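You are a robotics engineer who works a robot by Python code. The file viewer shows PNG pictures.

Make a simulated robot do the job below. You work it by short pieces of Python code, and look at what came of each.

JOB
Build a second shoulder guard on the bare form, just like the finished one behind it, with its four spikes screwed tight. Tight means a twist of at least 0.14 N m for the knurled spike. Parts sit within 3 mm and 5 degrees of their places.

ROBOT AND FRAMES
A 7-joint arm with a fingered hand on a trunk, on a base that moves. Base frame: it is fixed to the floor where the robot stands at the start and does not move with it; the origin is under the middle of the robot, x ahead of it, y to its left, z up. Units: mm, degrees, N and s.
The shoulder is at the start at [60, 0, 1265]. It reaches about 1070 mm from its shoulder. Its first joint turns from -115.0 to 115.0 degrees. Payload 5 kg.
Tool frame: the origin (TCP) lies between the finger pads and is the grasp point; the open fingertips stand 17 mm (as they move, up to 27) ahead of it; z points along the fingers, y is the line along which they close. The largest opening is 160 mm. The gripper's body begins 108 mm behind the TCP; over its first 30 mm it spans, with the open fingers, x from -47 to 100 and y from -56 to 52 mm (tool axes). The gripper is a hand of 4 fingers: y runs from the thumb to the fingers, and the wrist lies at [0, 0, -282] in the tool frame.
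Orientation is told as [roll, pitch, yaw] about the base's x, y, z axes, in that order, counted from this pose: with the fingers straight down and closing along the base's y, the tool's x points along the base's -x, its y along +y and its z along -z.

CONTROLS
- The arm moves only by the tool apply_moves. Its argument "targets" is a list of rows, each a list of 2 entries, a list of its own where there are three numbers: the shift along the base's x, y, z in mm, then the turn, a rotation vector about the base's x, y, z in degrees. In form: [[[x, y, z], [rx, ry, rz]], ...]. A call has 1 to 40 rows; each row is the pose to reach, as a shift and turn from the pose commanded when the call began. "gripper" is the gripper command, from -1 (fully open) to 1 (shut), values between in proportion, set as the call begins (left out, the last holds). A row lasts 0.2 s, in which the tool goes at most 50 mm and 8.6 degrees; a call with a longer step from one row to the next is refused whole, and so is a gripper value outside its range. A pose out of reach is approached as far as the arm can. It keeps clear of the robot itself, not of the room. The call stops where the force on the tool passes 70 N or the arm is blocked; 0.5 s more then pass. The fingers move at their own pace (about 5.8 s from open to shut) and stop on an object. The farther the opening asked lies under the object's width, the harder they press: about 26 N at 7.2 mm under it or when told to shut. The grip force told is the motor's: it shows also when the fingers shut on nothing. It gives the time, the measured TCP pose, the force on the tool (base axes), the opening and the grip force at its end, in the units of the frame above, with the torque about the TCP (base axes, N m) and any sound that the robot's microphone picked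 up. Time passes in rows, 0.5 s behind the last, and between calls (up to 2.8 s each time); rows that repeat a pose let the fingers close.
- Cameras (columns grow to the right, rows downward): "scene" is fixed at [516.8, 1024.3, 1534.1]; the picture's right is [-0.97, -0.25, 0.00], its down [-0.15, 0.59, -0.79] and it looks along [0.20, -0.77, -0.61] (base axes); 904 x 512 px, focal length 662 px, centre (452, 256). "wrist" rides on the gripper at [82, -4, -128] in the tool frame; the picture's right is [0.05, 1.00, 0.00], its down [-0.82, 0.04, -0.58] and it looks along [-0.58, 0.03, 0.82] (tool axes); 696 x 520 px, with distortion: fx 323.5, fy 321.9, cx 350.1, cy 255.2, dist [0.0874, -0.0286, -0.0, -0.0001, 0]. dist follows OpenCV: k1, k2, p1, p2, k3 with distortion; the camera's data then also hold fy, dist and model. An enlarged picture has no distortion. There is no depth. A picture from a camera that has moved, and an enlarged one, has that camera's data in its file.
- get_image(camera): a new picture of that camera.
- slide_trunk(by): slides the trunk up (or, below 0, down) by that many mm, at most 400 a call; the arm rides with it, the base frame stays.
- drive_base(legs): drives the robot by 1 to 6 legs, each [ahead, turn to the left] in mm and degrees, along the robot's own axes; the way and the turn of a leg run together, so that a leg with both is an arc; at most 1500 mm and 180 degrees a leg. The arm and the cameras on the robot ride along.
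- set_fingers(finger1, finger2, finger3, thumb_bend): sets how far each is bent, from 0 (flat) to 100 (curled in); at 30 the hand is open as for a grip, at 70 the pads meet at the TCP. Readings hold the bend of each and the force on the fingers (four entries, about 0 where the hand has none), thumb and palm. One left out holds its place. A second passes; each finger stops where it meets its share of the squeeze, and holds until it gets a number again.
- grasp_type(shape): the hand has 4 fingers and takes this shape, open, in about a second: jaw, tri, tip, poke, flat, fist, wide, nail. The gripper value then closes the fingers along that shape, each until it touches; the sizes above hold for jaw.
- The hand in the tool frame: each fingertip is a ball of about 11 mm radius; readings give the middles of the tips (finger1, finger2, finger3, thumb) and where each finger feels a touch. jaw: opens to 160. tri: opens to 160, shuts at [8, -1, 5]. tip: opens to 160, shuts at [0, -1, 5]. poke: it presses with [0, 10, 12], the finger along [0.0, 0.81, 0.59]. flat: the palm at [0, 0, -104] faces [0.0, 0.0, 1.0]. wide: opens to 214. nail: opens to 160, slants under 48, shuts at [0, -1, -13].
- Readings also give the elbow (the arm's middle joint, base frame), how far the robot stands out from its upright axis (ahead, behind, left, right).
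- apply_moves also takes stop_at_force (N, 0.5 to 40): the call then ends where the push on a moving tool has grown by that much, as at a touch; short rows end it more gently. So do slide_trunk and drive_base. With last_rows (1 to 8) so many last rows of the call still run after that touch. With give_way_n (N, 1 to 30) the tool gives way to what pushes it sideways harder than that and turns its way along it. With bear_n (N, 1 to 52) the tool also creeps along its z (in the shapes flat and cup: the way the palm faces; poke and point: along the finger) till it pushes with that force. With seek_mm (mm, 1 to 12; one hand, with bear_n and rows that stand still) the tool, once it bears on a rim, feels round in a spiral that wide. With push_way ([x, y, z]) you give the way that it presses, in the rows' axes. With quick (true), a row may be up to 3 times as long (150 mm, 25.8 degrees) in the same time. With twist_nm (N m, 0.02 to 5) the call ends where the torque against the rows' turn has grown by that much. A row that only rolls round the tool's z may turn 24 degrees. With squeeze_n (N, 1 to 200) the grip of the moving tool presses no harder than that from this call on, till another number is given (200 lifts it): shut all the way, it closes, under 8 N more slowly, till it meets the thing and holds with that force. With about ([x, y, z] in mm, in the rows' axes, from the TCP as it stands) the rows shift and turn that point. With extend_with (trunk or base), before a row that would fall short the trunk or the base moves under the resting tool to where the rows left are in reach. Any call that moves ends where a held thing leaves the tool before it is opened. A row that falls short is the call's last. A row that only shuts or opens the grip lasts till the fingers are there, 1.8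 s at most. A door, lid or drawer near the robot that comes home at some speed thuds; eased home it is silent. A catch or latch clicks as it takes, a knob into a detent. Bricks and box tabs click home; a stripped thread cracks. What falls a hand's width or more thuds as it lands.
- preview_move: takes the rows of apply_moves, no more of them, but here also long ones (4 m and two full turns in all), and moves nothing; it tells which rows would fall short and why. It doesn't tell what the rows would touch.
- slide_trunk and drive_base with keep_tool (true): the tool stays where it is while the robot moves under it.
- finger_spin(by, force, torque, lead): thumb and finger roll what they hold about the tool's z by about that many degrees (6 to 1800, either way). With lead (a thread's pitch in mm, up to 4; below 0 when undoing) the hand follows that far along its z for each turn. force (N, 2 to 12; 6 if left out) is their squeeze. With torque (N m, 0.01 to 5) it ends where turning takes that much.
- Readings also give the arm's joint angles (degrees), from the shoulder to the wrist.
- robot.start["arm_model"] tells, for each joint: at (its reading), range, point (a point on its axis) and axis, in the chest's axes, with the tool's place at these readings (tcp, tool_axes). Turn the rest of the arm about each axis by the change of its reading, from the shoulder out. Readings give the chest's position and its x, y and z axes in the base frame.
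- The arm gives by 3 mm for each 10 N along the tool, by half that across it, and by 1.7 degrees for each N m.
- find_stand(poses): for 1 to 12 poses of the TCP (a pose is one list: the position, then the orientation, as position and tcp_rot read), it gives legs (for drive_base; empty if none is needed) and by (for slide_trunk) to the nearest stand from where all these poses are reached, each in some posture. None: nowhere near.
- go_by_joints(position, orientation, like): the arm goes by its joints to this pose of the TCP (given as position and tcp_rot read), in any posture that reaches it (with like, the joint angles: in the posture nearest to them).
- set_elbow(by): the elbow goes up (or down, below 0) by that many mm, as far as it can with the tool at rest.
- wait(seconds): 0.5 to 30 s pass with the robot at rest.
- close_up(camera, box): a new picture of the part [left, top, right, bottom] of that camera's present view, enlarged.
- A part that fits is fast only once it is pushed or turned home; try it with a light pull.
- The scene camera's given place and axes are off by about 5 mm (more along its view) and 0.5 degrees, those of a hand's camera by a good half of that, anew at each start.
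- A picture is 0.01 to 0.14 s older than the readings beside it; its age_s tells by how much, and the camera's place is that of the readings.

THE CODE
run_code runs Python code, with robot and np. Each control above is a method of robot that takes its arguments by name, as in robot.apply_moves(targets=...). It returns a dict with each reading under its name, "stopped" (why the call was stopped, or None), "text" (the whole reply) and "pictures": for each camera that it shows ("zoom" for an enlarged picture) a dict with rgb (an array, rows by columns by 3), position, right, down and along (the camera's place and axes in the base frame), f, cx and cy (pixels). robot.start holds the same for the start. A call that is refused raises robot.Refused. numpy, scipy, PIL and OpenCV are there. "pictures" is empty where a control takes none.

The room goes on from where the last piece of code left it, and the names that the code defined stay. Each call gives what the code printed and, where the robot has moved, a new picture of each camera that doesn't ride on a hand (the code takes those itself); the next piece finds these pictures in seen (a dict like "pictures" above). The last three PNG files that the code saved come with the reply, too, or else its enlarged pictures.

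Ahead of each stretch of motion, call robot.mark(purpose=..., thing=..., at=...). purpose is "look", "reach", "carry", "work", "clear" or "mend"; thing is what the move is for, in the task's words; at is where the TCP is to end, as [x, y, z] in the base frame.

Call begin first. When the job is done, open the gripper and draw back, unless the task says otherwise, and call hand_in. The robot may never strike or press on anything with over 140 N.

Request:
begin()

```text
The code runs in /workdir/runs/start0.
time: 0.0
position: [500.1, 150.4, 1189.3]
tcp_rot: [0.0, 0.0, 0.1]
force: [0.0, 0.2, 0.0]
moment: [0.0, 0.0, 0.01]
finger_gap: 159.9
finger_force: 0.1
shape: jaw
bend: [30.0, 30.0, 30.0, 30.0]
finger forces: [0.0, 0.1, 0.1, 0.0, 0.0, 0.1]
fingertips: [[29.9, 89.8, 6.2], [-0.1, 90.1, 7.5], [-29.0, 89.7, 7.4], [0.3, -92.1, 3.7]]
joint angles: [-31.4, 10.7, -13.8, 111.1, -15.9, 68.7, -92.6]
elbow: [160.2, 48.8, 1638.1]
trunk travel left (down, up): [-874.0, 116.0]
robot x, y, heading: [2.5, -1.0, -0.0]
stands out: [556.0, 302.0, 345.0, 345.0]
chest position: [-0.4, 0.3, 1269.6]
chest axes: [[1.0, 0.0, 0.0], [0.0, 1.0, -0.0001], [0.0, 0.0001, 1.0]]
at 0 s; pictures: scene
```

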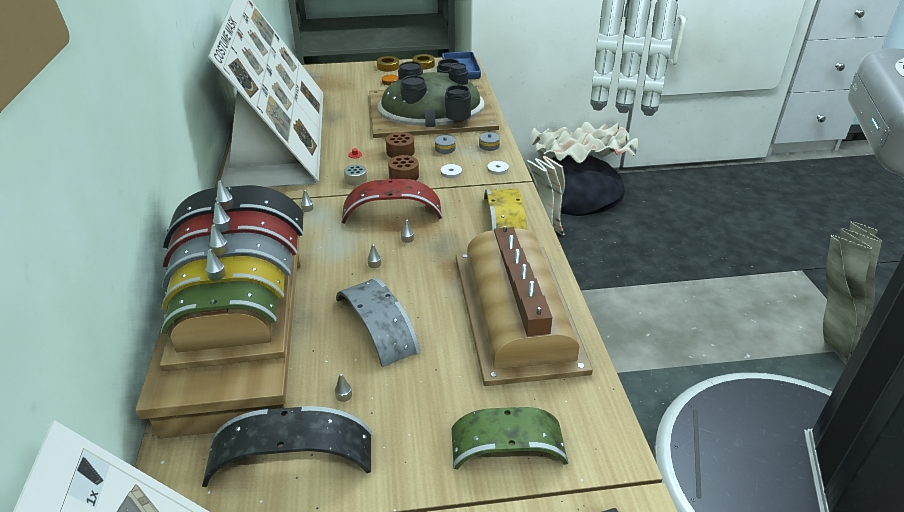

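```python
from PIL import Image
import json
print(robot.start.keys())
print({k:v for k,v in robot.start.items() if k not in('pictures','text')})
p=robot.start['pictures']['scene']
print({k:v for k,v in p.items() if k!='rgb'})
def zoom(cam,box,name=None):
    r=robot.close_up(camera=cam,box=box)
    p=r['pictures']['zoom']
    if name: Image.fromarray(p['rgb']).save(name)
    return p
z1=zoom('scene',[130,165,330,365],'z1.png')
z2=zoom('scene',[440,200,640,400],'z2.png')
print({k:v for k,v in z1.items() if k!='rgb'}, z1['rgb'].shape)
w=robot.get_image(camera='wrist')
pw=w['pictures']['wrist']
print({k:v for k,v in pw.items() if k!='rgb'})
Image.fromarray(pw['rgb']).save('w0.png')
```

```text
dict_keys(['stopped', 'text', 'time', 'position', 'tcp_rot', 'force', 'moment', 'finger_gap', 'finger_force', 'shape', 'bend', 'finger forces', 'fingertips', 'joint angles', 'elbow', 'trunk travel left (down, up)', 'robot x, y, heading', 'stands out', 'chest position', 'chest axes', 'pictures', 'arm_model'])
{'stopped': None, 'time': 0.0, 'position': [500.1, 150.4, 1189.3], 'tcp_rot': [0.0, 0.0, 0.1], 'force': [0.0, 0.2, 0.0], 'moment': [0.0, 0.0, 0.01], 'finger_gap': 159.9, 'finger_force': 0.1, 'shape': 'jaw', 'bend': [30.0, 30.0, 30.0, 30.0], 'finger forces': [0.0, 0.1, 0.1, 0.0, 0.0, 0.1], 'fingertips': [[29.9, 89.8, 6.2], [-0.1, 90.1, 7.5], [-29.0, 89.7, 7.4], [0.3, -92.1, 3.7]], 'joint angles': [-31.4, 10.7, -13.8, 111.1, -15.9, 68.7, -92.6], 'elbow': [160.2, 48.8, 1638.1], 'trunk travel left (down, up)': [-874.0, 116.0], 'robot x, y, heading': [2.5, -1.0, -0.0], 'stands out': [556.0, 302.0, 345.0, 345.0], 'chest position': [-0.4, 0.3, 1269.6], 'chest axes': [[1.0, 0.0, 0.0], [0.0, 1.0, -0.0001], [0.0, 0.0001, 1.0]], 'arm_model': {'at': [-31.37, 10.68, -13.8, 111.13, -15.9, 68.74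, -92.64], 'range': [[-112.0, 112.0], [-18.0, 155.0], [-147.0, 147.0], [2.0, 147.0], [-164.0, 164.0], [-164.0, 164.0], [-172.0, 172.0]], 'point': [[60.0, -0.1, -104.9], [60.0, -0.2, -4.9], [78.3, 11.0, 109.1], [158.3, 48.7, 368.1], [280.5, 86.5, 336.1], [499.4, 150.3, 196.6], [499.4, 150.3, 126.6]], 'axis': [[0.0, 0.0001, -1.0], [-0.5205, 0.8538, 0.0001], [0.1582, 0.0964, 0.9827], [-0.3053, 0.9512, -0.0441], [0.8188, 0.2386, -0.5221], [0.04, 0.8652, -0.4999], [-0.0001, 0.0003, -1.0]], 'slides': [False, False, False, False, False, False, False], 'tcp': [499.4, 150.3, -85.1], 'tool_axes': [[-1.0, 0.0001, 0.0001], [0.0001, 1.0, 0.0003], [-0.0001, 0.0003, -1.0]]}}
{'position': array([ 516.8, 1024.3, 1534.1]), 'right': array([-0.9675, -0.253 ,  0.    ]), 'down': array([-0.1547,  0.5915, -0.7913]), 'along': array([ 0.2002, -0.7655, -0.6114]), 'f': 662.4, 'cx': 452.0, 'cy': 256.0, 'age_s': 0.065}
{'position': array([ 516.8, 1024.3, 1534.1]), 'right': array([-0.9675, -0.253 ,  0.    ]), 'down': array([-0.1547,  0.5915, -0.7913]), 'along': array([ 0.2002, -0.7655, -0.6114]), 'f': 1695.7, 'cx': 1020.3, 'cy': 233.0, 'age_s': 0.065} (512, 904, 3)
{'position': array([ 418.8,  146. , 1317.8]), 'right': array([-0.0526,  0.9986,  0.0016]), 'down': array([0.8164, 0.0421, 0.5759]), 'along': array([ 0.5751,  0.0316, -0.8175]), 'f': 323.5, 'cx': 350.1, 'cy': 255.2, 'fy': 321.9, 'dist': array([ 0.0874, -0.0286, -0.    , -0.0001,  0.    ]), 'model': 'radial', 'age_s': 0.029}
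at 0 s; pictures: z1.png, z2.png, w0.png
```

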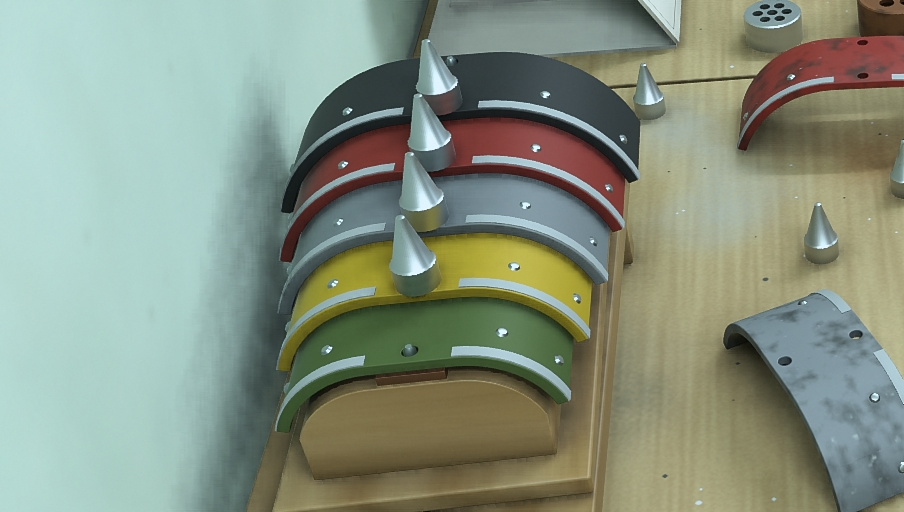

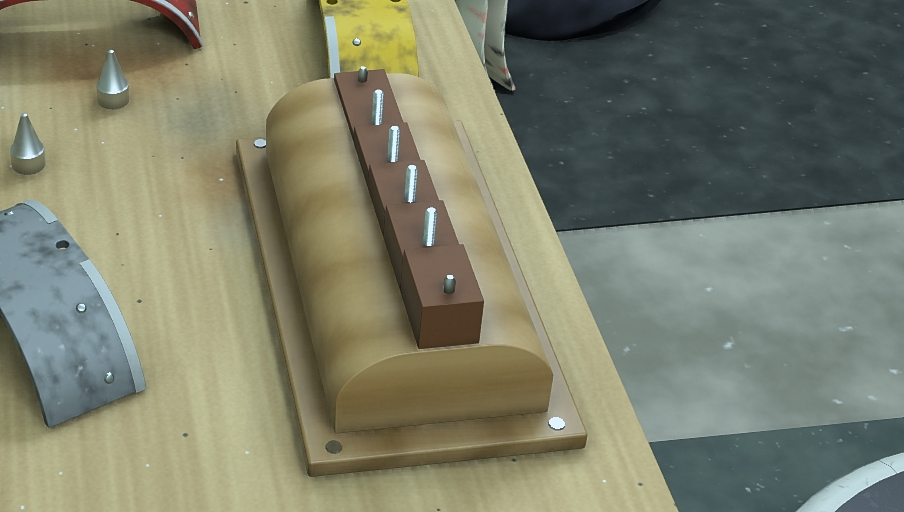

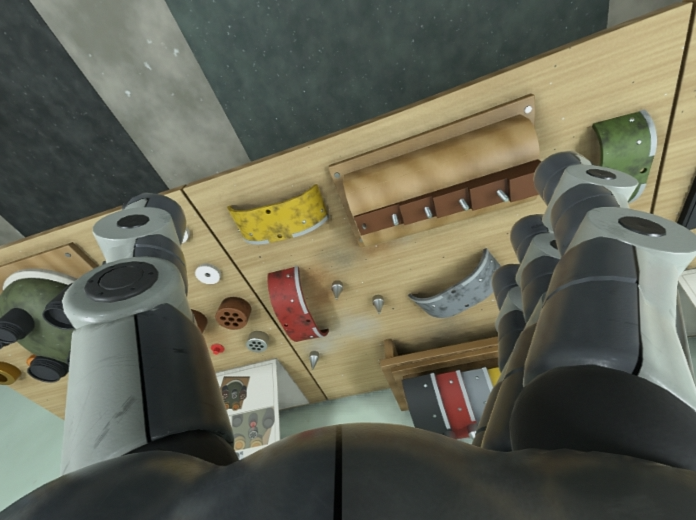

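```python
S0=robot.start['pictures']['scene']; W0=pw
zg=zoom('scene',[435,385,585,485],'z1.png')
zk=zoom('scene',[190,385,390,500],'z2.png')
zgr=zoom('scene',[305,265,455,375],'z3.png')
```

```text
at 0 s; pictures: z1.png, z2.png, z3.png
```

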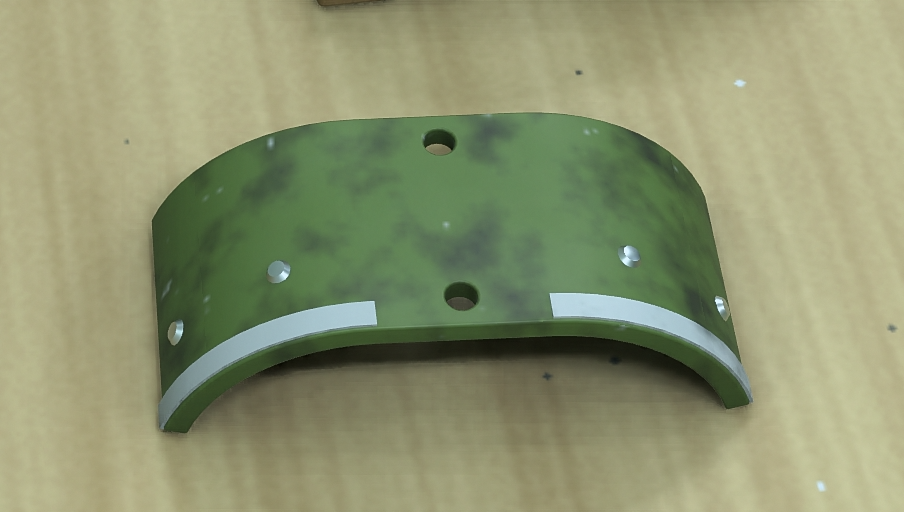

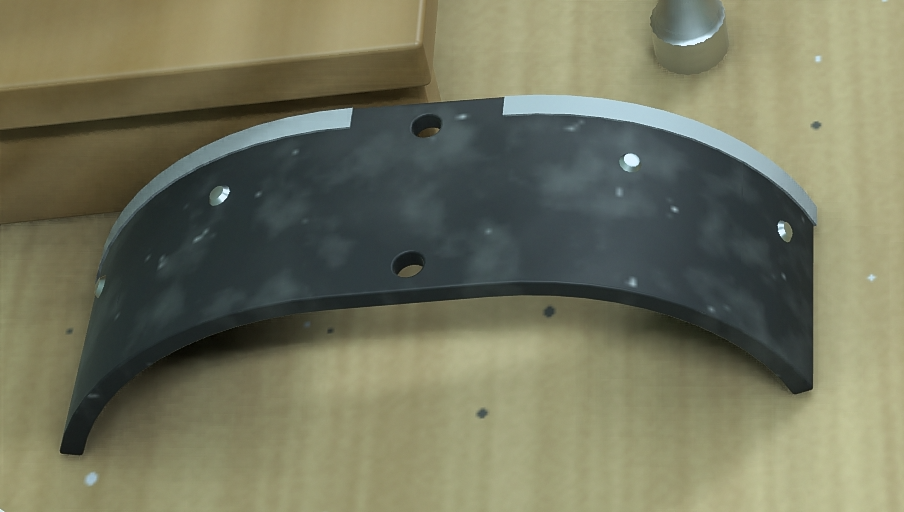

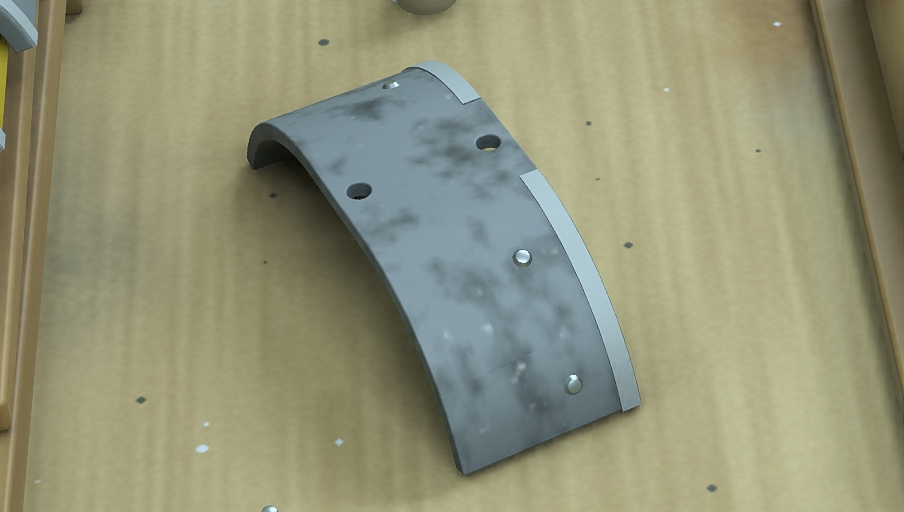

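```python
zr=zoom('scene',[290,165,450,275],'z1.png')
zy=zoom('scene',[430,175,580,260],'z2.png')
zs=zoom('scene',[0,400,220,512],'z3.png')
```

```text
at 0 s; pictures: z1.png, z2.png, z3.png
```

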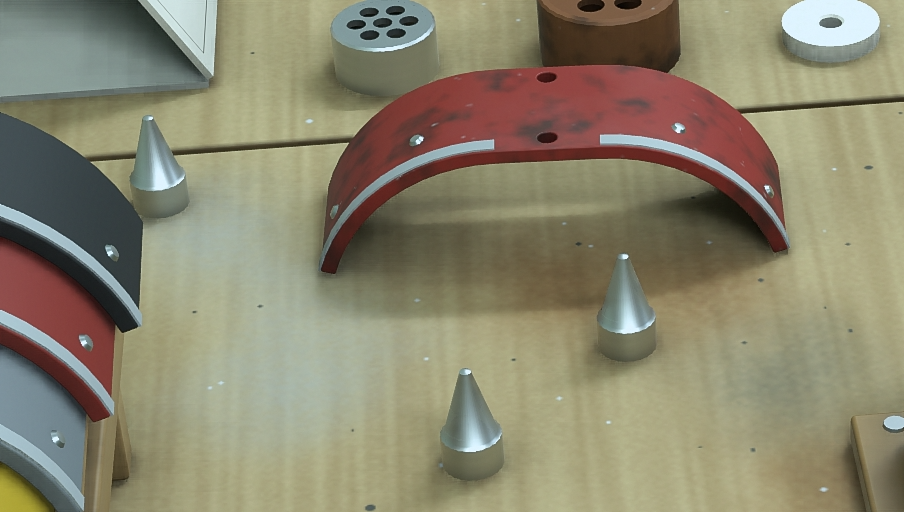

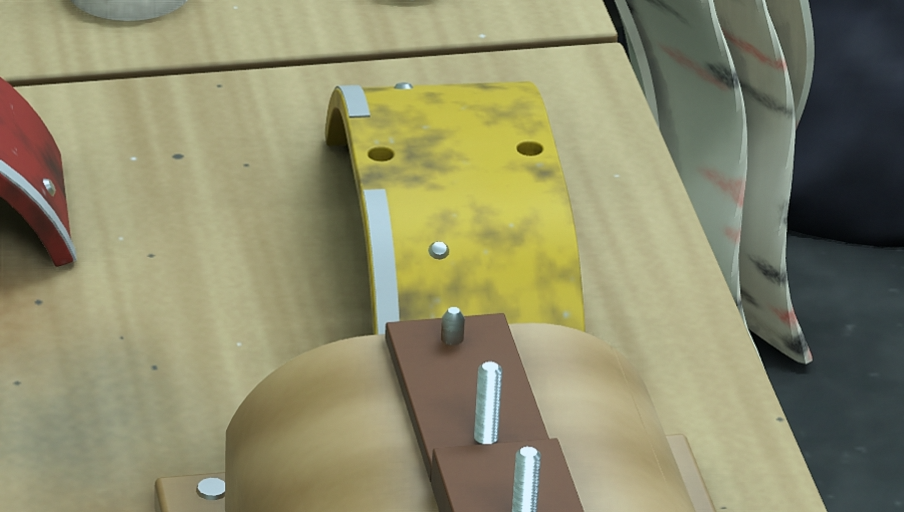

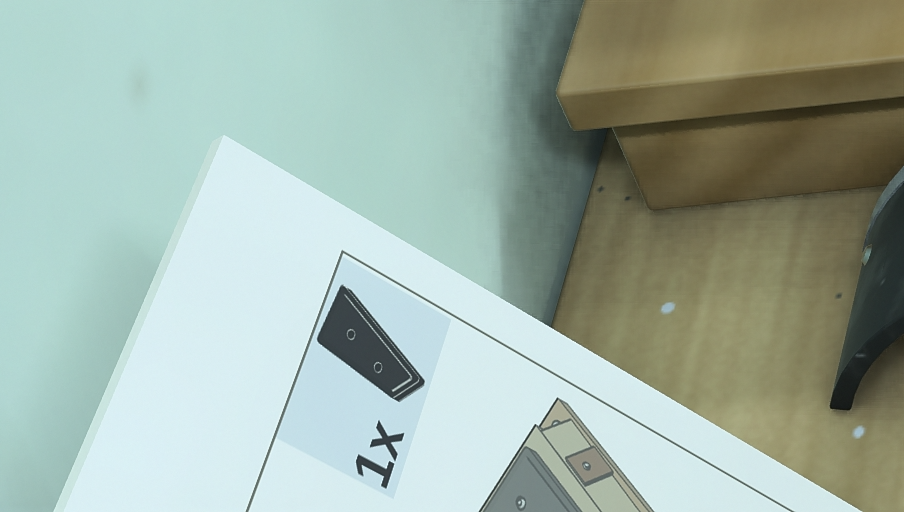

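```python
wf=zoom('wrist',[320,85,560,265],'z1.png')
wy=zoom('wrist',[210,170,400,380],'z2.png')
wg=zoom('wrist',[370,230,530,445],'z3.png')
print({k:v for k,v in wf.items() if k!='rgb'}, wf['rgb'].shape)
```

```text
{'position': array([ 418.8,  146. , 1317.8]), 'right': array([-0.0526,  0.9986,  0.0016]), 'down': array([0.8164, 0.0421, 0.5759]), 'along': array([ 0.5751,  0.0316, -0.8175]), 'f': 944.2, 'cx': 94.5, 'cy': 488.5, 'age_s': 0.029} (517, 696, 3)
at 0 s; pictures: z1.png, z2.png, z3.png
```

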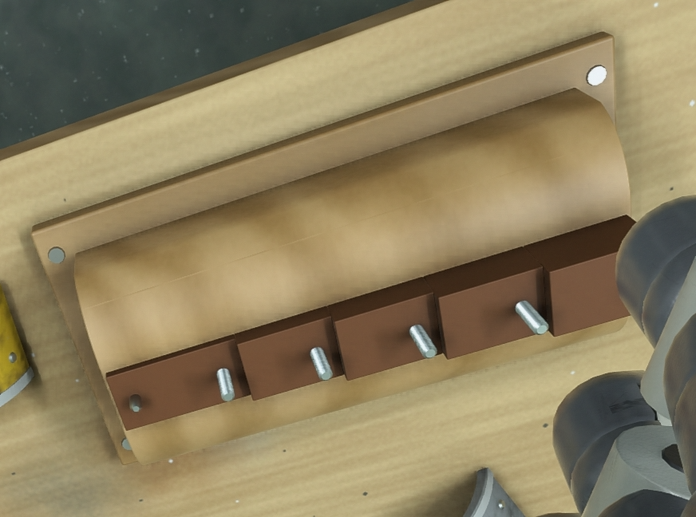

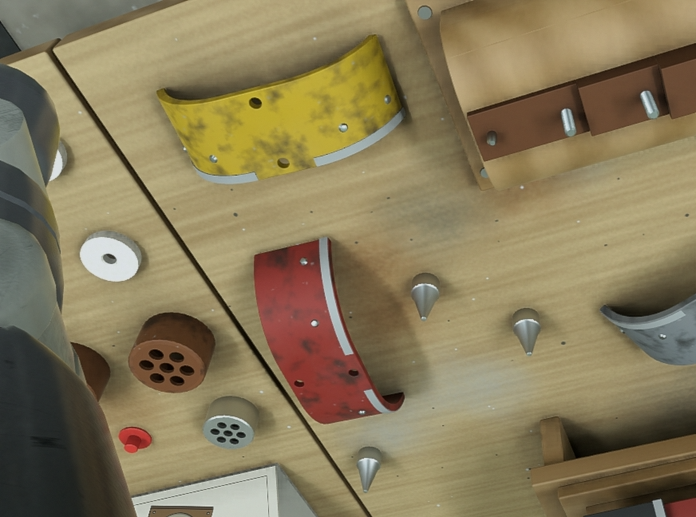

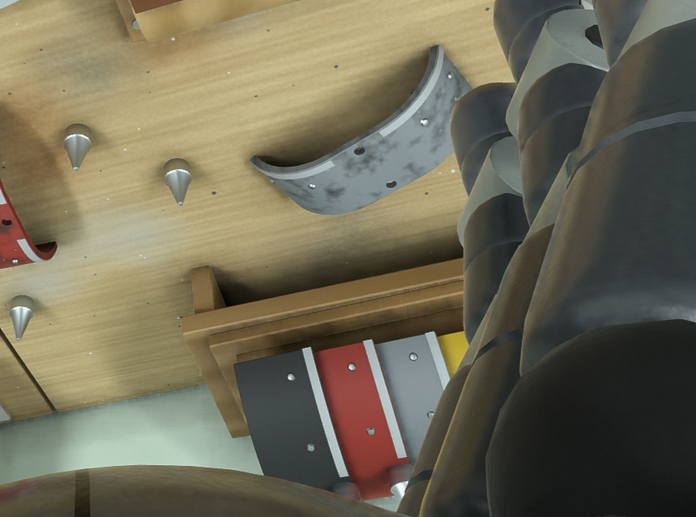

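```python
import cv2
def ray(p,uv):
    u,v=uv
    if 'dist' in p:
        K=np.array([[p['f'],0,p['cx']],[0,p['fy'],p['cy']],[0,0,1.]])
        x,y=cv2.undistortPoints(np.array([[[u,v]]],float),K,np.array(p['dist'],float))[0,0]
    else:
        x=(u-p['cx'])/p['f']; y=(v-p['cy'])/p.get('fy',p['f'])
    d=x*np.array(p['right'])+y*np.array(p['down'])+np.array(p['along'])
    return np.array(p['position'],float), d/np.linalg.norm(d)
def tri(obs):
    A=np.zeros((3,3));b=np.zeros(3);R=[]
    for p,uv in obs:
        o,d=ray(p,uv);M=np.eye(3)-np.outer(d,d);A+=M;b+=M@o;R.append((o,M))
    X=np.linalg.solve(A,b)
    return X,[round(float(np.linalg.norm(M@(X-o))),1) for o,M in R]
def onz(p,uv,z):
    o,d=ray(p,uv);return o+d*(z-o[2])/d[2]
def proj(p,X):
    v=np.array(X,float)-p['position'];x=v@p['right']/(v@p['along']);y=v@p['down']/(v@p['along'])
    if 'dist' in p:
        k=p['dist'];r2=x*x+y*y;s=1+k[0]*r2+k[1]*r2*r2;x*=s;y*=s
    return np.array([p['cx']+p['f']*x,p['cy']+p.get('fy',p['f'])*y])
np.set_printoptions(precision=1,suppress=True)
P={'pin0':[(z2,(362,67)),(wf,(135,408))],
's1':[(z2,(378,92)),(wf,(227,397))],
's2':[(z2,(394,128)),(wf,(325,375))],
's3':[(z2,(412,168)),(wf,(429,353))],
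's4':[(z2,(431,211)),(wf,(541,329))],
's1b':[(z2,(377,123)),(wf,(223,375))],
's4b':[(z2,(429,243)),(wf,(523,309))],
'screwNR':[(z2,(557,423)),(wf,(596,75))],
'screwFL':[(z2,(260,143)),(wf,(128,444))],
'y_h1':[(zy,(381,154)),(wy,(283,163))],
'y_h2':[(zy,(530,149)),(wy,(255,103))],
'r_h1':[(zr,(547,137)),(wy,(353,373))],
'r_h2':[(zr,(547,77)),(wy,(299,384))],
'spA':[(zr,(624,257)),(wy,(424,318))],
'spB':[(zr,(465,371)),(wy,(529,354))],
'spC':[(zr,(149,118)),(wy,(365,490))],
'g_h1':[(zgr,(488,143)),(wg,(360,151))],
'g_h2':[(zgr,(359,190)),(wg,(392,184))],
'tablecorner':[(zy,(620,43)),(wy,(57,47))],
'speck':[(zgr,(323,42)),(wg,(214,193))],
}
for k,o in P.items(): print(k,*tri(o))
```

```text
pin0 [648.7 176.9 930.7] [4.5, 4.5]
s1 [632.3 217.4 943.8] [3.8, 3.8]
s2 [615.7 257.9 950.1] [3.9, 3.9]
s3 [599.1 298.4 956.1] [3.4, 3.4]
s4 [582.6 339.2 962.3] [3.2, 3.2]
s1b [632.  218.2 922. ] [3.1, 3.1]
s4b [582.5 339.8 941.2] [2.5, 2.5]
screwNR [501.9 376.7 863.7] [2.5, 2.5]
screwFL [712.1 180.4 862. ] [4.1, 4.1]
y_h1 [692.7  50.6 892.1] [4.4, 4.4]
y_h2 [650.8  37.3 892.8] [4.1, 4.1]
r_h1 [870.8  91.  900.1] [4.7, 4.7]
r_h2 [885.   49.8 900.1] [4.8, 4.8]
spA [824.  142.5 887.6] [4.6, 4.6]
spB [856.6 223.  887.5] [4.4, 4.4]
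spC [1034.9   96.2  885. ] [5.2, 5.2]
g_h1 [788.7 344.1 895.8] [3.9, 3.9]
g_h2 [819.7 375.2 895.8] [4.1, 4.1]
tablecorner [640.8 -92.8 852.9] [5.6, 5.6]
speck [882.7 256.9 847.6] [4.3, 4.3]
at 0 s; pictures: none, as the robot has not moved
```

```python
import time
zh=zoom('scene',[560,0,710,125],'z1.png')
zb=zoom('scene',[600,330,904,512],'z2.png')
zm=zoom('scene',[160,170,310,270],'z3.png')
for z in (200,250,300,350,400):
    print(z,[onz(S0,uv,z)[:2] for uv in [(656,450),(680,393),(750,373),(820,390),(672,505)]])
print('green',onz(zg,(439,142),888),onz(zg,(461,296),888))
print('black',onz(zk,(427,126),902),onz(zk,(409,264),902))
print('spD',onz(S0,(343,373),888))
print('edge',onz(S0,(531,181),850),onz(S0,(662,482),850))
```

```text
200 [array([290.4, -36.1]), array([ 233.1, -232.7]), array([  50.8, -351.8]), array([-120.6, -335.6]), array([253.6, 103.7])]
250 [array([298.9,   3.6]), array([ 243.7, -185.6]), array([  68.3, -300.3]), array([ -96.7, -284.6]), array([263.5, 138.2])]
300 [array([307.4,  43.4]), array([ 254.4, -138.4]), array([  85.7, -248.7]), array([ -72.8, -233.7]), array([273.4, 172.7])]
350 [array([315.9,  83.1]), array([265. , -91.3]), array([ 103.2, -197.1]), array([ -48.9, -182.7]), array([283.2, 207.2])]
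400 [array([324.4, 122.9]), array([275.6, -44.2]), array([ 120.7, -145.5]), array([ -25. , -131.7]), array([293.1, 241.7])]
green [583.6 501.1 888. ] [570.4 543.2 888. ]
black [839.7 580.6 902. ] [824.4 622.4 902. ]
spD [802.4 491.5 888. ]
edge [ 651.  -106.7  850. ] [393.2 524.5 850. ]
at 0 s; pictures: z1.png, z2.png, z3.png
```

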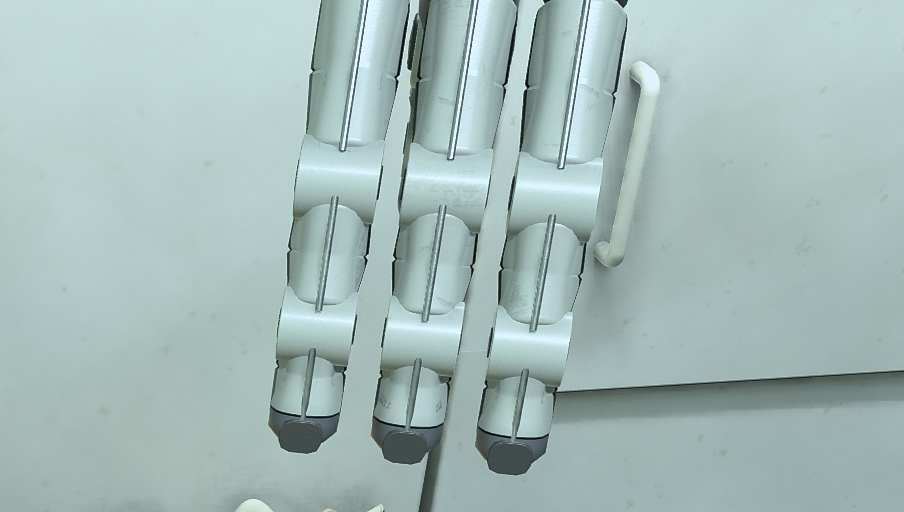

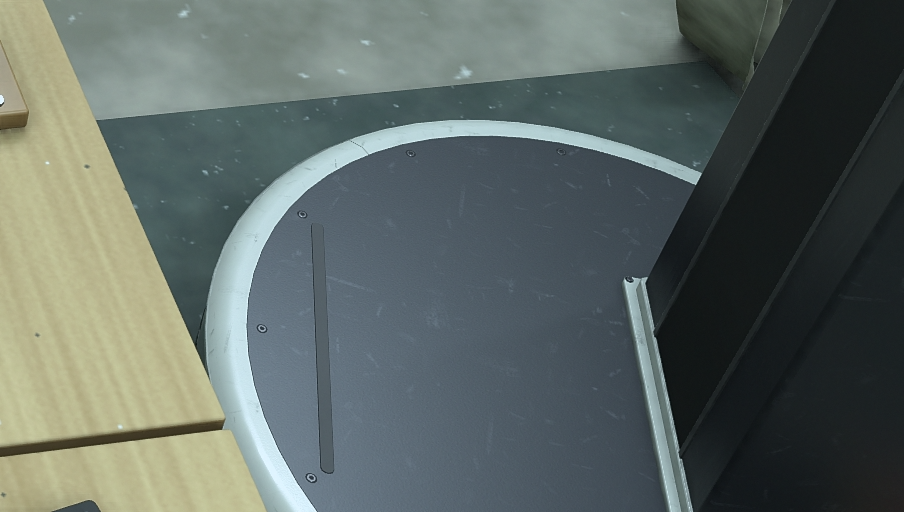

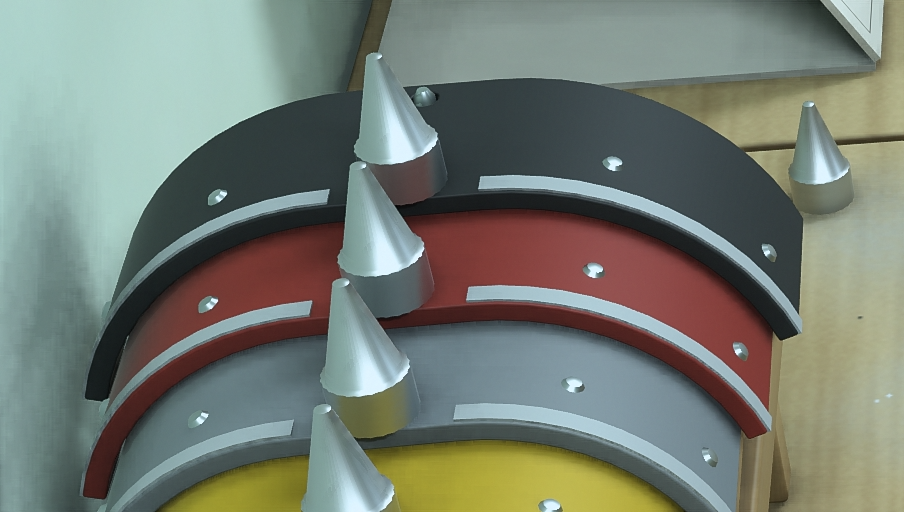

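```python
th=np.radians(22.2); nA=np.array([np.cos(th),np.sin(th),0]); nB=np.array([-np.sin(th),np.cos(th),0])
def ab(X): return np.array([X@nA,X@nB,X[2]])
poses=[[577,522,900,0,0,-162.6],[672,44,905,0,0,107.6],[804,360,910,0,0,-45],[878,70,915,0,0,-161],[832,601,915,0,0,20],[1035,96,868,0,0,0],[802,491,868,0,0,0],[640,197,940,0,0,22],[575,360,1020,0,0,22]]
r=robot.find_stand(poses=poses);print(r['text'])
print('bench corner',[ (ab(x[0]),x[1]) for x in [tri([(zr,(129,478)),(wg,(191,268))])]])
print('leg near',ab(onz(zk,(440,102),850)),ab(onz(zs,(650,209),850)))
for z in (890,900,910,920,930): print(z,ab(onz(zk,(422,45),z)),ab(onz(zs,(557,95),z)), ab(onz(wg,(184,333),z)))
print('black plate corner',[ (ab(x[0]),x[1]) for x in [tri([(zm,(768,252)),(wg,(291,377))]),tri([(zm,(612,163)),(wg,(310,447))]),tri([(zm,(740,351)),(wg,(352,367))]),tri([(zm,(594,270)),(wg,(371,431))]),tri([(zm,(710,457)),(wg,(413,357))])]])
print('loose red rivets',[ (ab(x[0]),x[1]) for x in [tri([(zr,(768,190)),(wy,(304,261))]),tri([(zr,(679,128)),(wy,(315,323))]),tri(P['r_h1'])]])
```

```text
legs: [[0.0, 36.9], [375.0, 0.0], [0.0, -36.9]]
by: -200.0
bench corner [(array([1002.9, -138.7,  839.2]), [0.9, 0.9])]
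leg near [1004.5  168.1  850. ] [1160.8  195.4  850. ]
890 [1002.6  181.1  890. ] [1179.8  182.   890. ] [1022.  -154.8  890. ]
900 [1000.5  190.   900. ] [1175.   190.9  900. ] [1008.5 -151.7  900. ]
910 [998.4 198.8 910. ] [1170.1  199.7  910. ] [ 995.  -148.6  910. ]
920 [996.3 207.7 920. ] [1165.2  208.6  920. ] [ 981.4 -145.5  920. ]
930 [994.1 216.6 930. ] [1160.3  217.5  930. ] [ 967.9 -142.5  930. ]
black plate corner [(array([984.3, -70.6, 978.9]), [4.3, 4.3]), (array([1022.6,  -70.8, 1012. ]), [4.5, 4.5]), (array([989.9, -26.2, 976.7]), [4.1, 4.1]), (array([1024.3,  -25.7, 1007.2]), [4.2, 4.2]), (array([995.6,  17.6, 974.3]), [3.8, 3.8])]
loose red rivets [(array([ 755.3, -250.4,  865. ]), [5.0, 5.0]), (array([ 789.5, -253. ,  894.8]), [4.8, 4.8]), (array([ 840.7, -244.8,  900.1]), [4.7, 4.7])]
at 0 s; pictures: scene
```

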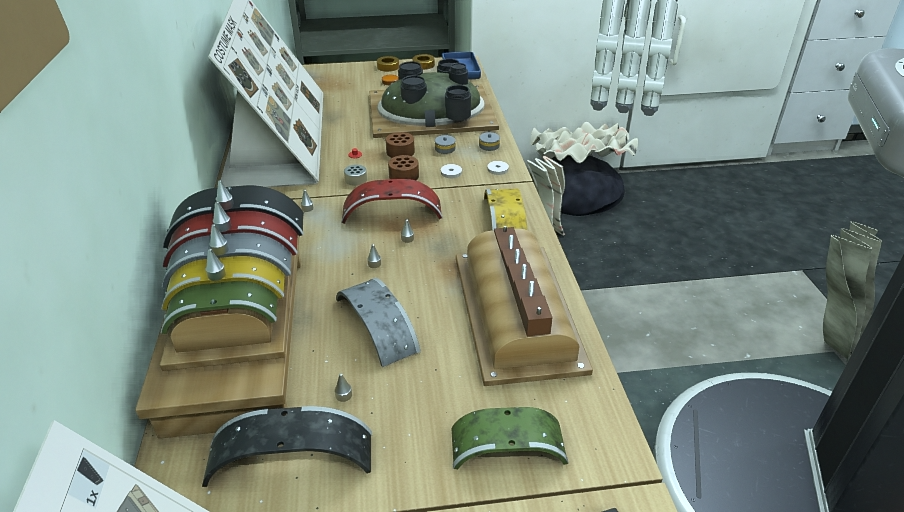

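```python
p0=np.array(robot.start['position'])
for z in (868,968,1000):
  for x in (780,800,810,820,830,840):
    r=robot.preview_move(targets=[[list(np.array([x,0,z])-p0),[0,0,0]]])
    print(z,x,r['text'][:300].replace('\n',' | '))
print(r.keys())
```

```text
868 780 every row is in reach | fingertips at the last pose, as now bent (base frame): [[749.0, 90.0, 860.0], [779.0, 90.0, 860.0], [809.0, 90.0, 860.0], [779.0, -92.0, 863.0]]
868 800 every row is in reach | fingertips at the last pose, as now bent (base frame): [[769.0, 90.0, 860.0], [799.0, 90.0, 860.0], [829.0, 90.0, 860.0], [799.0, -92.0, 863.0]]
868 810 every row is in reach | fingertips at the last pose, as now bent (base frame): [[779.0, 90.0, 860.0], [809.0, 90.0, 860.0], [839.0, 90.0, 860.0], [809.0, -92.0, 863.0]]
868 820 every row is in reach | fingertips at the last pose, as now bent (base frame): [[789.0, 90.0, 860.0], [819.0, 90.0, 860.0], [849.0, 90.0, 860.0], [819.0, -92.0, 863.0]]
868 830 every row is in reach | fingertips at the last pose, as now bent (base frame): [[799.0, 90.0, 860.0], [829.0, 90.0, 860.0], [859.0, 90.0, 860.0], [829.0, -92.0, 863.0]]
868 840 would fall short: row 1 (row 1: the arm is stretched; short by 5.0 mm and 0.0 degrees; the last pose is in reach with the trunk moved by -50.0 mm; with extend_with the robot looks for a place from which the rows are in reach) | fingertips at the last pose, as now bent (base frame): [[809.0, 90.0, 860.
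968 780 every row is in reach | fingertips at the last pose, as now bent (base frame): [[749.0, 90.0, 960.0], [779.0, 90.0, 960.0], [809.0, 90.0, 960.0], [779.0, -92.0, 963.0]]
968 800 every row is in reach | fingertips at the last pose, as now bent (base frame): [[769.0, 90.0, 960.0], [799.0, 90.0, 960.0], [829.0, 90.0, 960.0], [799.0, -92.0, 963.0]]
968 810 every row is in reach | fingertips at the last pose, as now bent (base frame): [[779.0, 90.0, 960.0], [809.0, 90.0, 960.0], [839.0, 90.0, 960.0], [809.0, -92.0, 963.0]]
968 820 every row is in reach | fingertips at the last pose, as now bent (base frame): [[789.0, 90.0, 960.0], [819.0, 90.0, 960.0], [849.0, 90.0, 960.0], [819.0, -92.0, 963.0]]
968 830 every row is in reach | fingertips at the last pose, as now bent (base frame): [[799.0, 90.0, 960.0], [829.0, 90.0, 960.0], [859.0, 90.0, 960.0], [829.0, -92.0, 963.0]]
968 840 every row is in reach | fingertips at the last pose, as now bent (base frame): [[809.0, 90.0, 960.0], [839.0, 90.0, 960.0], [869.0, 90.0, 960.0], [839.0, -92.0, 963.0]]
1000 780 every row is in reach | fingertips at the last pose, as now bent (base frame): [[749.0, 90.0, 992.0], [779.0, 90.0, 992.0], [809.0, 90.0, 992.0], [779.0, -92.0, 995.0]]
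1000 800 every row is in reach | fingertips at the last pose, as now bent (base frame): [[769.0, 90.0, 992.0], [799.0, 90.0, 992.0], [829.0, 90.0, 992.0], [799.0, -92.0, 995.0]]
1000 810 every row is in reach | fingertips at the last pose, as now bent (base frame): [[779.0, 90.0, 992.0], [809.0, 90.0, 992.0], [839.0, 90.0, 992.0], [809.0, -92.0, 995.0]]
1000 820 every row is in reach | fingertips at the last pose, as now bent (base frame): [[789.0, 90.0, 992.0], [819.0, 90.0, 992.0], [849.0, 90.0, 992.0], [819.0, -92.0, 995.0]]
1000 830 every row is in reach | fingertips at the last pose, as now bent (base frame): [[799.0, 90.0, 992.0], [829.0, 90.0, 992.0], [859.0, 90.0, 992.0], [829.0, -92.0, 995.0]]
1000 840 every row is in reach | fingertips at the last pose, as now bent (base frame): [[809.0, 90.0, 992.0], [839.0, 90.0, 992.0], [869.0, 90.0, 992.0], [839.0, -92.0, 995.0]]
dict_keys(['stopped', 'text', 'every row is in reach', 'fingertips at the last pose, as now bent (base frame)', 'pictures'])
at 0 s; pictures: scene
```

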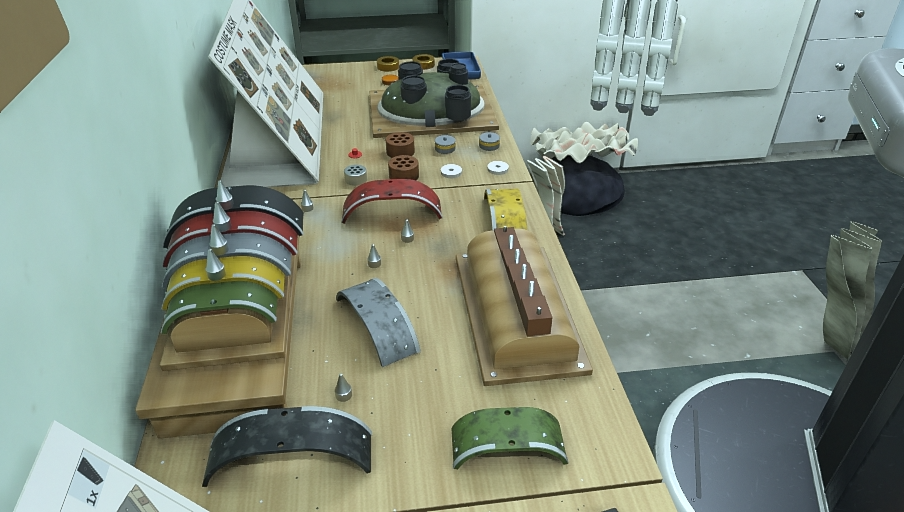

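```python
from scipy.spatial.transform import Rotation as Rot
R0=np.diag([-1.,1,-1])
def toolR(rpy): return Rot.from_euler('xyz',rpy,degrees=True).as_matrix()@R0
def mosaic(cam,box=None,s=3):
    W,H,f0=(696,520,323.5) if cam=='wrist' else (904,512,662.4)
    c0=(350.1,255.2) if cam=='wrist' else (452,256)
    if box is None: box=[0,0,W,H]
    tw,thh=W/s,H/s
    nx=max(1,int(np.ceil((box[2]-box[0]-tw)/(tw*.88)))+1); ny=max(1,int(np.ceil((box[3]-box[1]-thh)/(thh*.88)))+1)
    f=f0*s; cx=(c0[0]-box[0])*s; cy=(c0[1]-box[1])*s
    ow,oh=int((box[2]-box[0])*s),int((box[3]-box[1])*s)
    acc=np.zeros((oh,ow,3),np.float32);wt=np.zeros((oh,ow),np.float32)
    for y in np.linspace(box[1],max(box[1],box[3]-thh),ny):
        for x in np.linspace(box[0],max(box[0],box[2]-tw),nx):
            x=min(x,W-tw);y=min(y,H-thh)
            rr=robot.close_up(camera=cam,box=[int(x),int(y),int(x)+int(tw),int(y)+int(thh)]);p=rr['pictures']['zoom']
            k=f/p['f']
            M=np.array([[k,0,cx-k*p['cx']],[0,k,cy-k*p['cy']]])
            m=np.zeros(p['rgb'].shape[:2],np.float32);m[2:-2,2:-2]=1
            acc+=cv2.warpAffine(p['rgb'].astype(np.float32)*m[...,None],M,(ow,oh));wt+=cv2.warpAffine(m,M,(ow,oh))
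    out={k:np.array(p[k]) for k in('position','right','down','along')}
    out.update(f=f,cx=cx,cy=cy,cam=cam,rgb=(acc/np.maximum(wt,1e-3)[...,None]).clip(0,255).astype(np.uint8))
    return out
t=time.time()
SM0=mosaic('scene',[120,130,680,512],s=5);print(time.time()-t)
WM=[mosaic('wrist',[130,20,696,440],s=4)];print(time.time()-t)
rr=robot.close_up(camera='wrist',box=[0,0,174,130]);print(rr['text'],rr.keys())
print(robot.get_image(camera='wrist')['text'])
def save(p,name,box=None,sc=1):
    im=p['rgb'] if isinstance(p,dict) else p
    if box is not None: im=im[box[1]:box[3],box[0]:box[2]]
    if sc!=1: im=cv2.resize(im,None,fx=sc,fy=sc,interpolation=cv2.INTER_AREA if sc<1 else cv2.INTER_CUBIC)
    Image.fromarray(im).save(name)
save(SM0,'z1.png',sc=.5);save(WM[0],'z2.png',sc=.5)
```

```text
14.09694504737854
25.926037788391113
4.13 times; it has an f, cx and cy of its own dict_keys(['stopped', 'text', '4.13 times; it has an f, cx and cy of its own', 'pictures'])
taken
at 0 s; pictures: z1.png, z2.png
```

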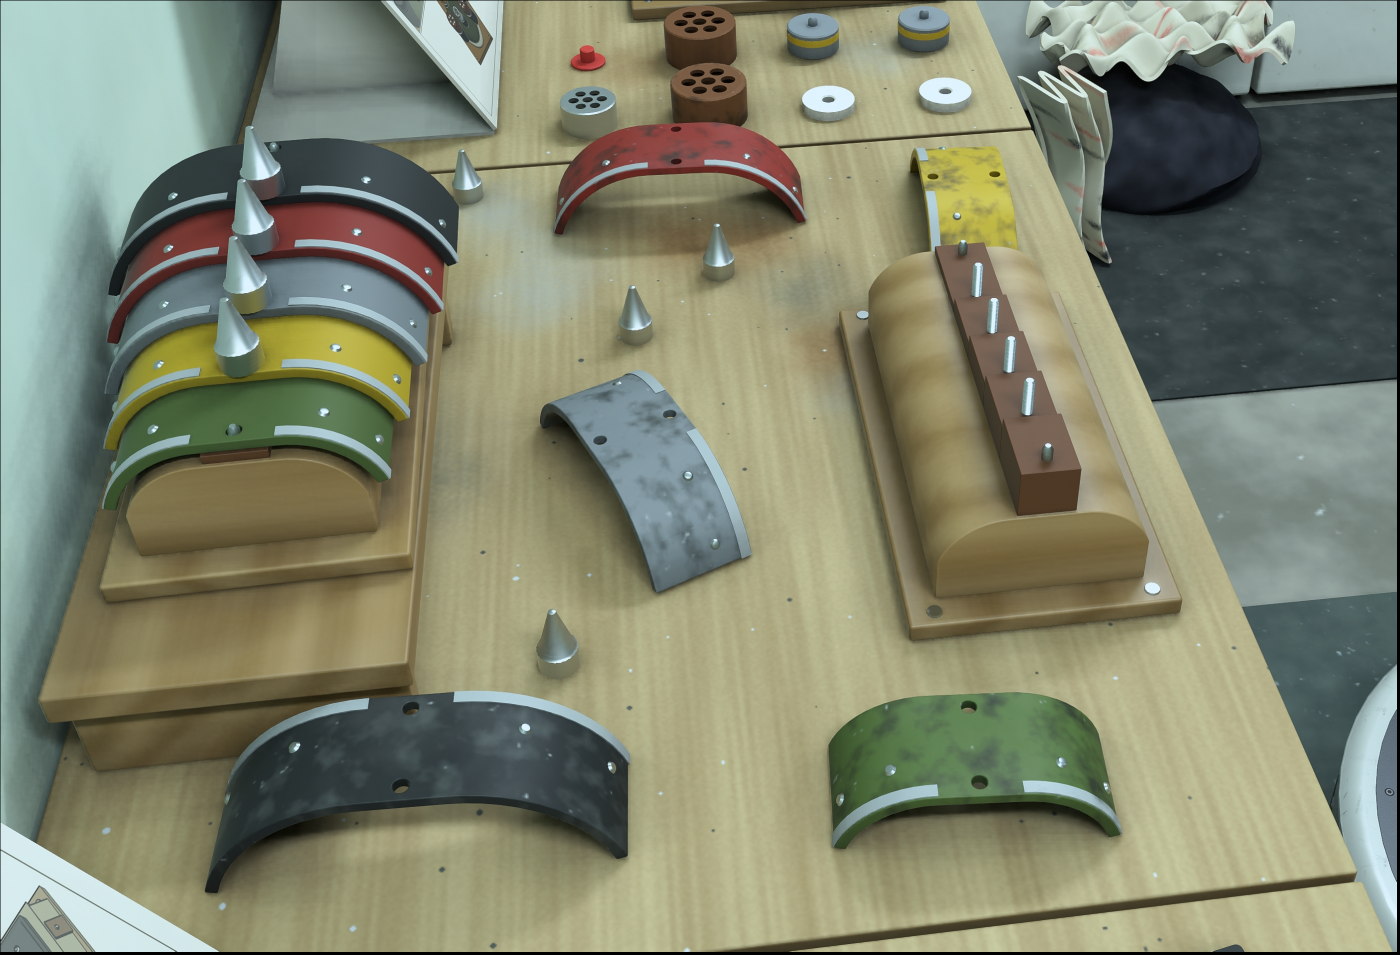

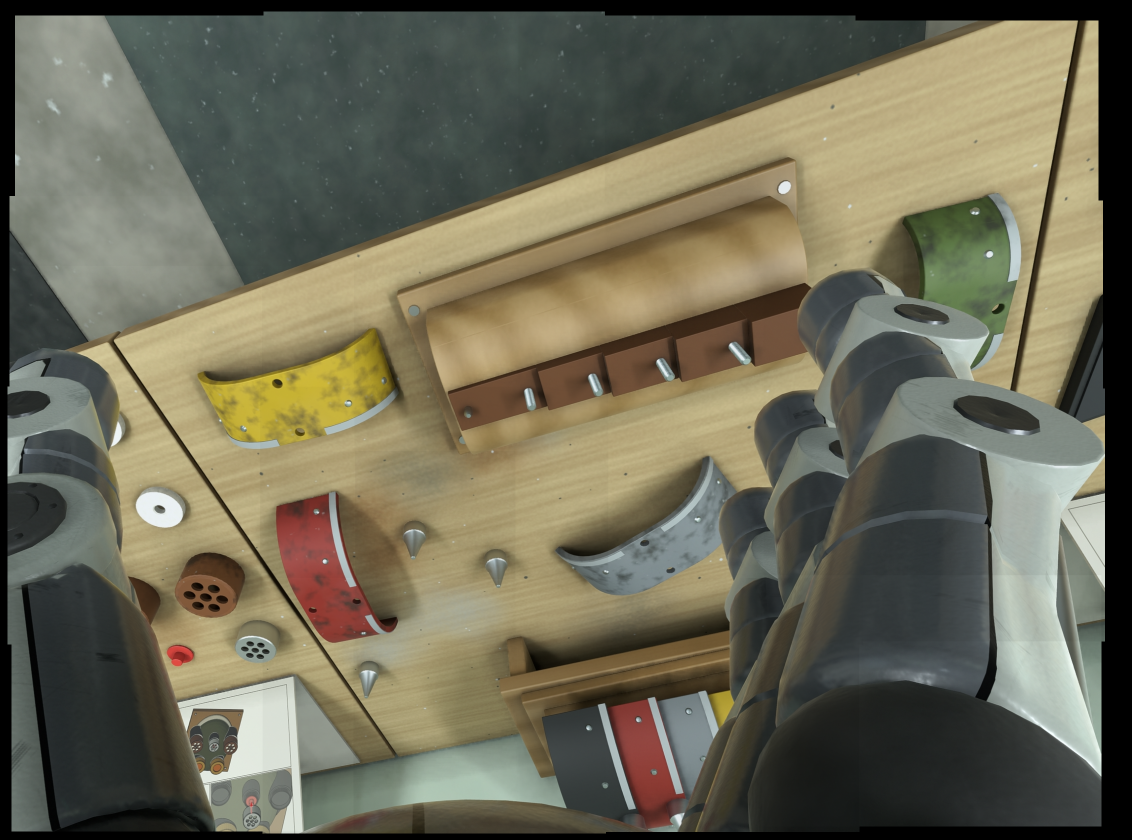

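```python
WM[0]['rd']=robot.start
def brief(r,keys=('stopped','time','position','tcp_rot','force','moment','finger_gap','finger_force','bend','finger forces','fingertips','joint angles')):
    for k in keys: print(k,r.get(k),end='; ')
    ex={k:v for k,v in r.items() if k not in robot.start and k not in keys}
    print(ex if ex else '')
robot.mark(purpose='reach',thing='green plate',at=[629,390,1189])
r=robot.drive_base(legs=[[241,24]]);print(r['text'])
last=r
m=mosaic('wrist',[130,20,696,440],s=4);m['rd']=r;WM.append(m);save(m,'z1.png',sc=.5)
```

```text
time: 1.8
position: [629.6, 390.2, 1189.1]
tcp_rot: [-0.1, -0.1, 24.0]
force: [-0.7, 1.4, 0.6]
moment: [0.02, -0.03, -0.02]
finger_gap: 159.9
finger_force: 0.1
shape: jaw
bend: [30.0, 30.0, 30.0, 30.0]
finger forces: [0.1, 0.0, 0.1, 0.0, 0.0, 0.1]
fingertips: [[30.1, 90.5, 6.1], [-0.1, 90.2, 6.2], [-30.1, 90.1, 6.5], [0.3, -92.1, 3.7]]
joint angles: [-31.3, 10.7, -13.8, 111.1, -15.9, 68.8, -92.6]
elbow: [359.0, 156.3, 1637.4]
trunk travel left (down, up): [-874.0, 116.0]
robot x, y, heading: [235.2, 49.9, 24.0]
stands out: [555.0, 302.0, 345.0, 345.0]
chest position: [234.1, 48.8, 1269.4]
chest axes: [[0.9139, 0.4059, 0.0006], [-0.4059, 0.9139, 0.0003], [-0.0004, -0.0005, 1.0]]
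at 2 s; pictures: scene, z1.png
```

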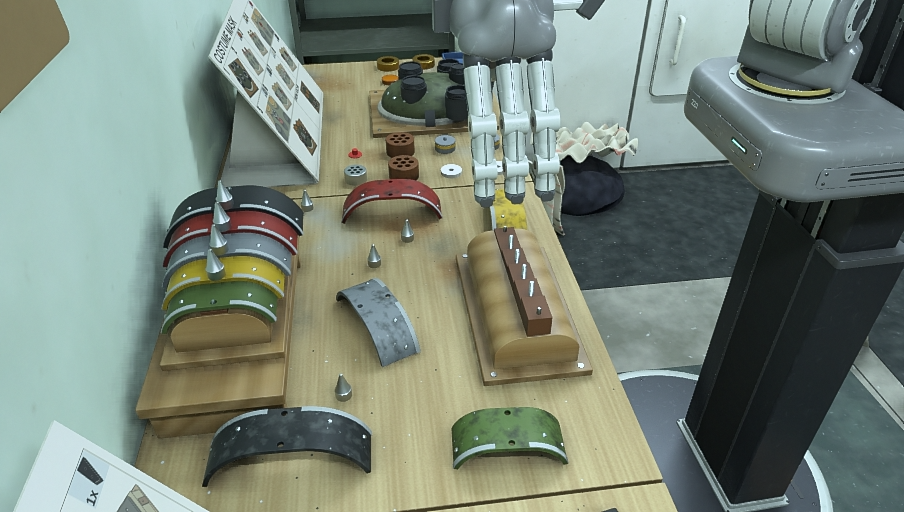

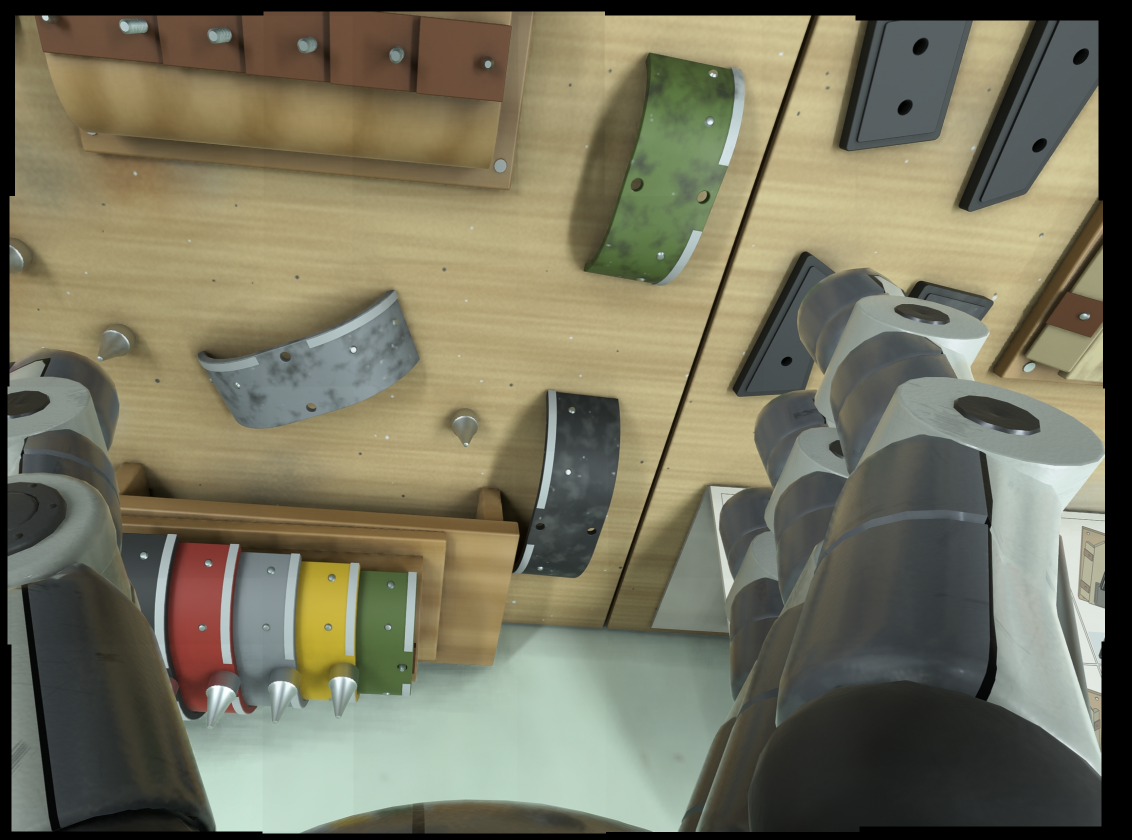

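```python
m=mosaic('wrist',[60,0,696,440],s=4);m['rd']=last;WM[1]=m
def projN(p,X):
    v=np.asarray(X,float)-p['position'];w=v@p['along']
    return np.stack([p['cx']+p['f']*(v@p['right'])/w,p['cy']+p['f']*(v@p['down'])/w],-1)
def XY(a,b,z): return np.multiply.outer(a,nA)+np.multiply.outer(b,nB)+np.multiply.outer(z+0*np.asarray(a),np.array([0,0,1.]))
def ortho(p,a0,a1,b0,b1,z,res=.5):
    # rows: a descending (far on top), cols: b descending (left = +b)
    A,B=np.meshgrid(np.arange(a1,a0,-res),np.arange(b1,b0,-res),indexing='ij')
    uv=projN(p,XY(A,B,z)).astype(np.float32)
    return cv2.remap(p['rgb'],uv[...,0],uv[...,1],cv2.INTER_LINEAR)
for i,p in enumerate([SM0,WM[0],WM[1]]):
    save(ortho(p,550,1100,-360,340,850,.5),f'z{i+1}.png')
for m in WM:
    Rt=toolR(m['rd']['tcp_rot']);np.set_printoptions(precision=4)
    print(Rt.T@(m['position']-m['rd']['position']),Rt.T@m['right'],Rt.T@m['along'])
np.set_printoptions(precision=2)
```

```text
[  81.3076   -4.2581 -128.5   ] [ 0.0509  0.9987 -0.0016] [-0.5752  0.0306  0.8175]
[  81.2187   -4.9036 -129.1336] [ 0.0506  0.9987 -0.0019] [-0.5736  0.0305  0.8186]
at 2 s; pictures: z1.png, z2.png, z3.png
```

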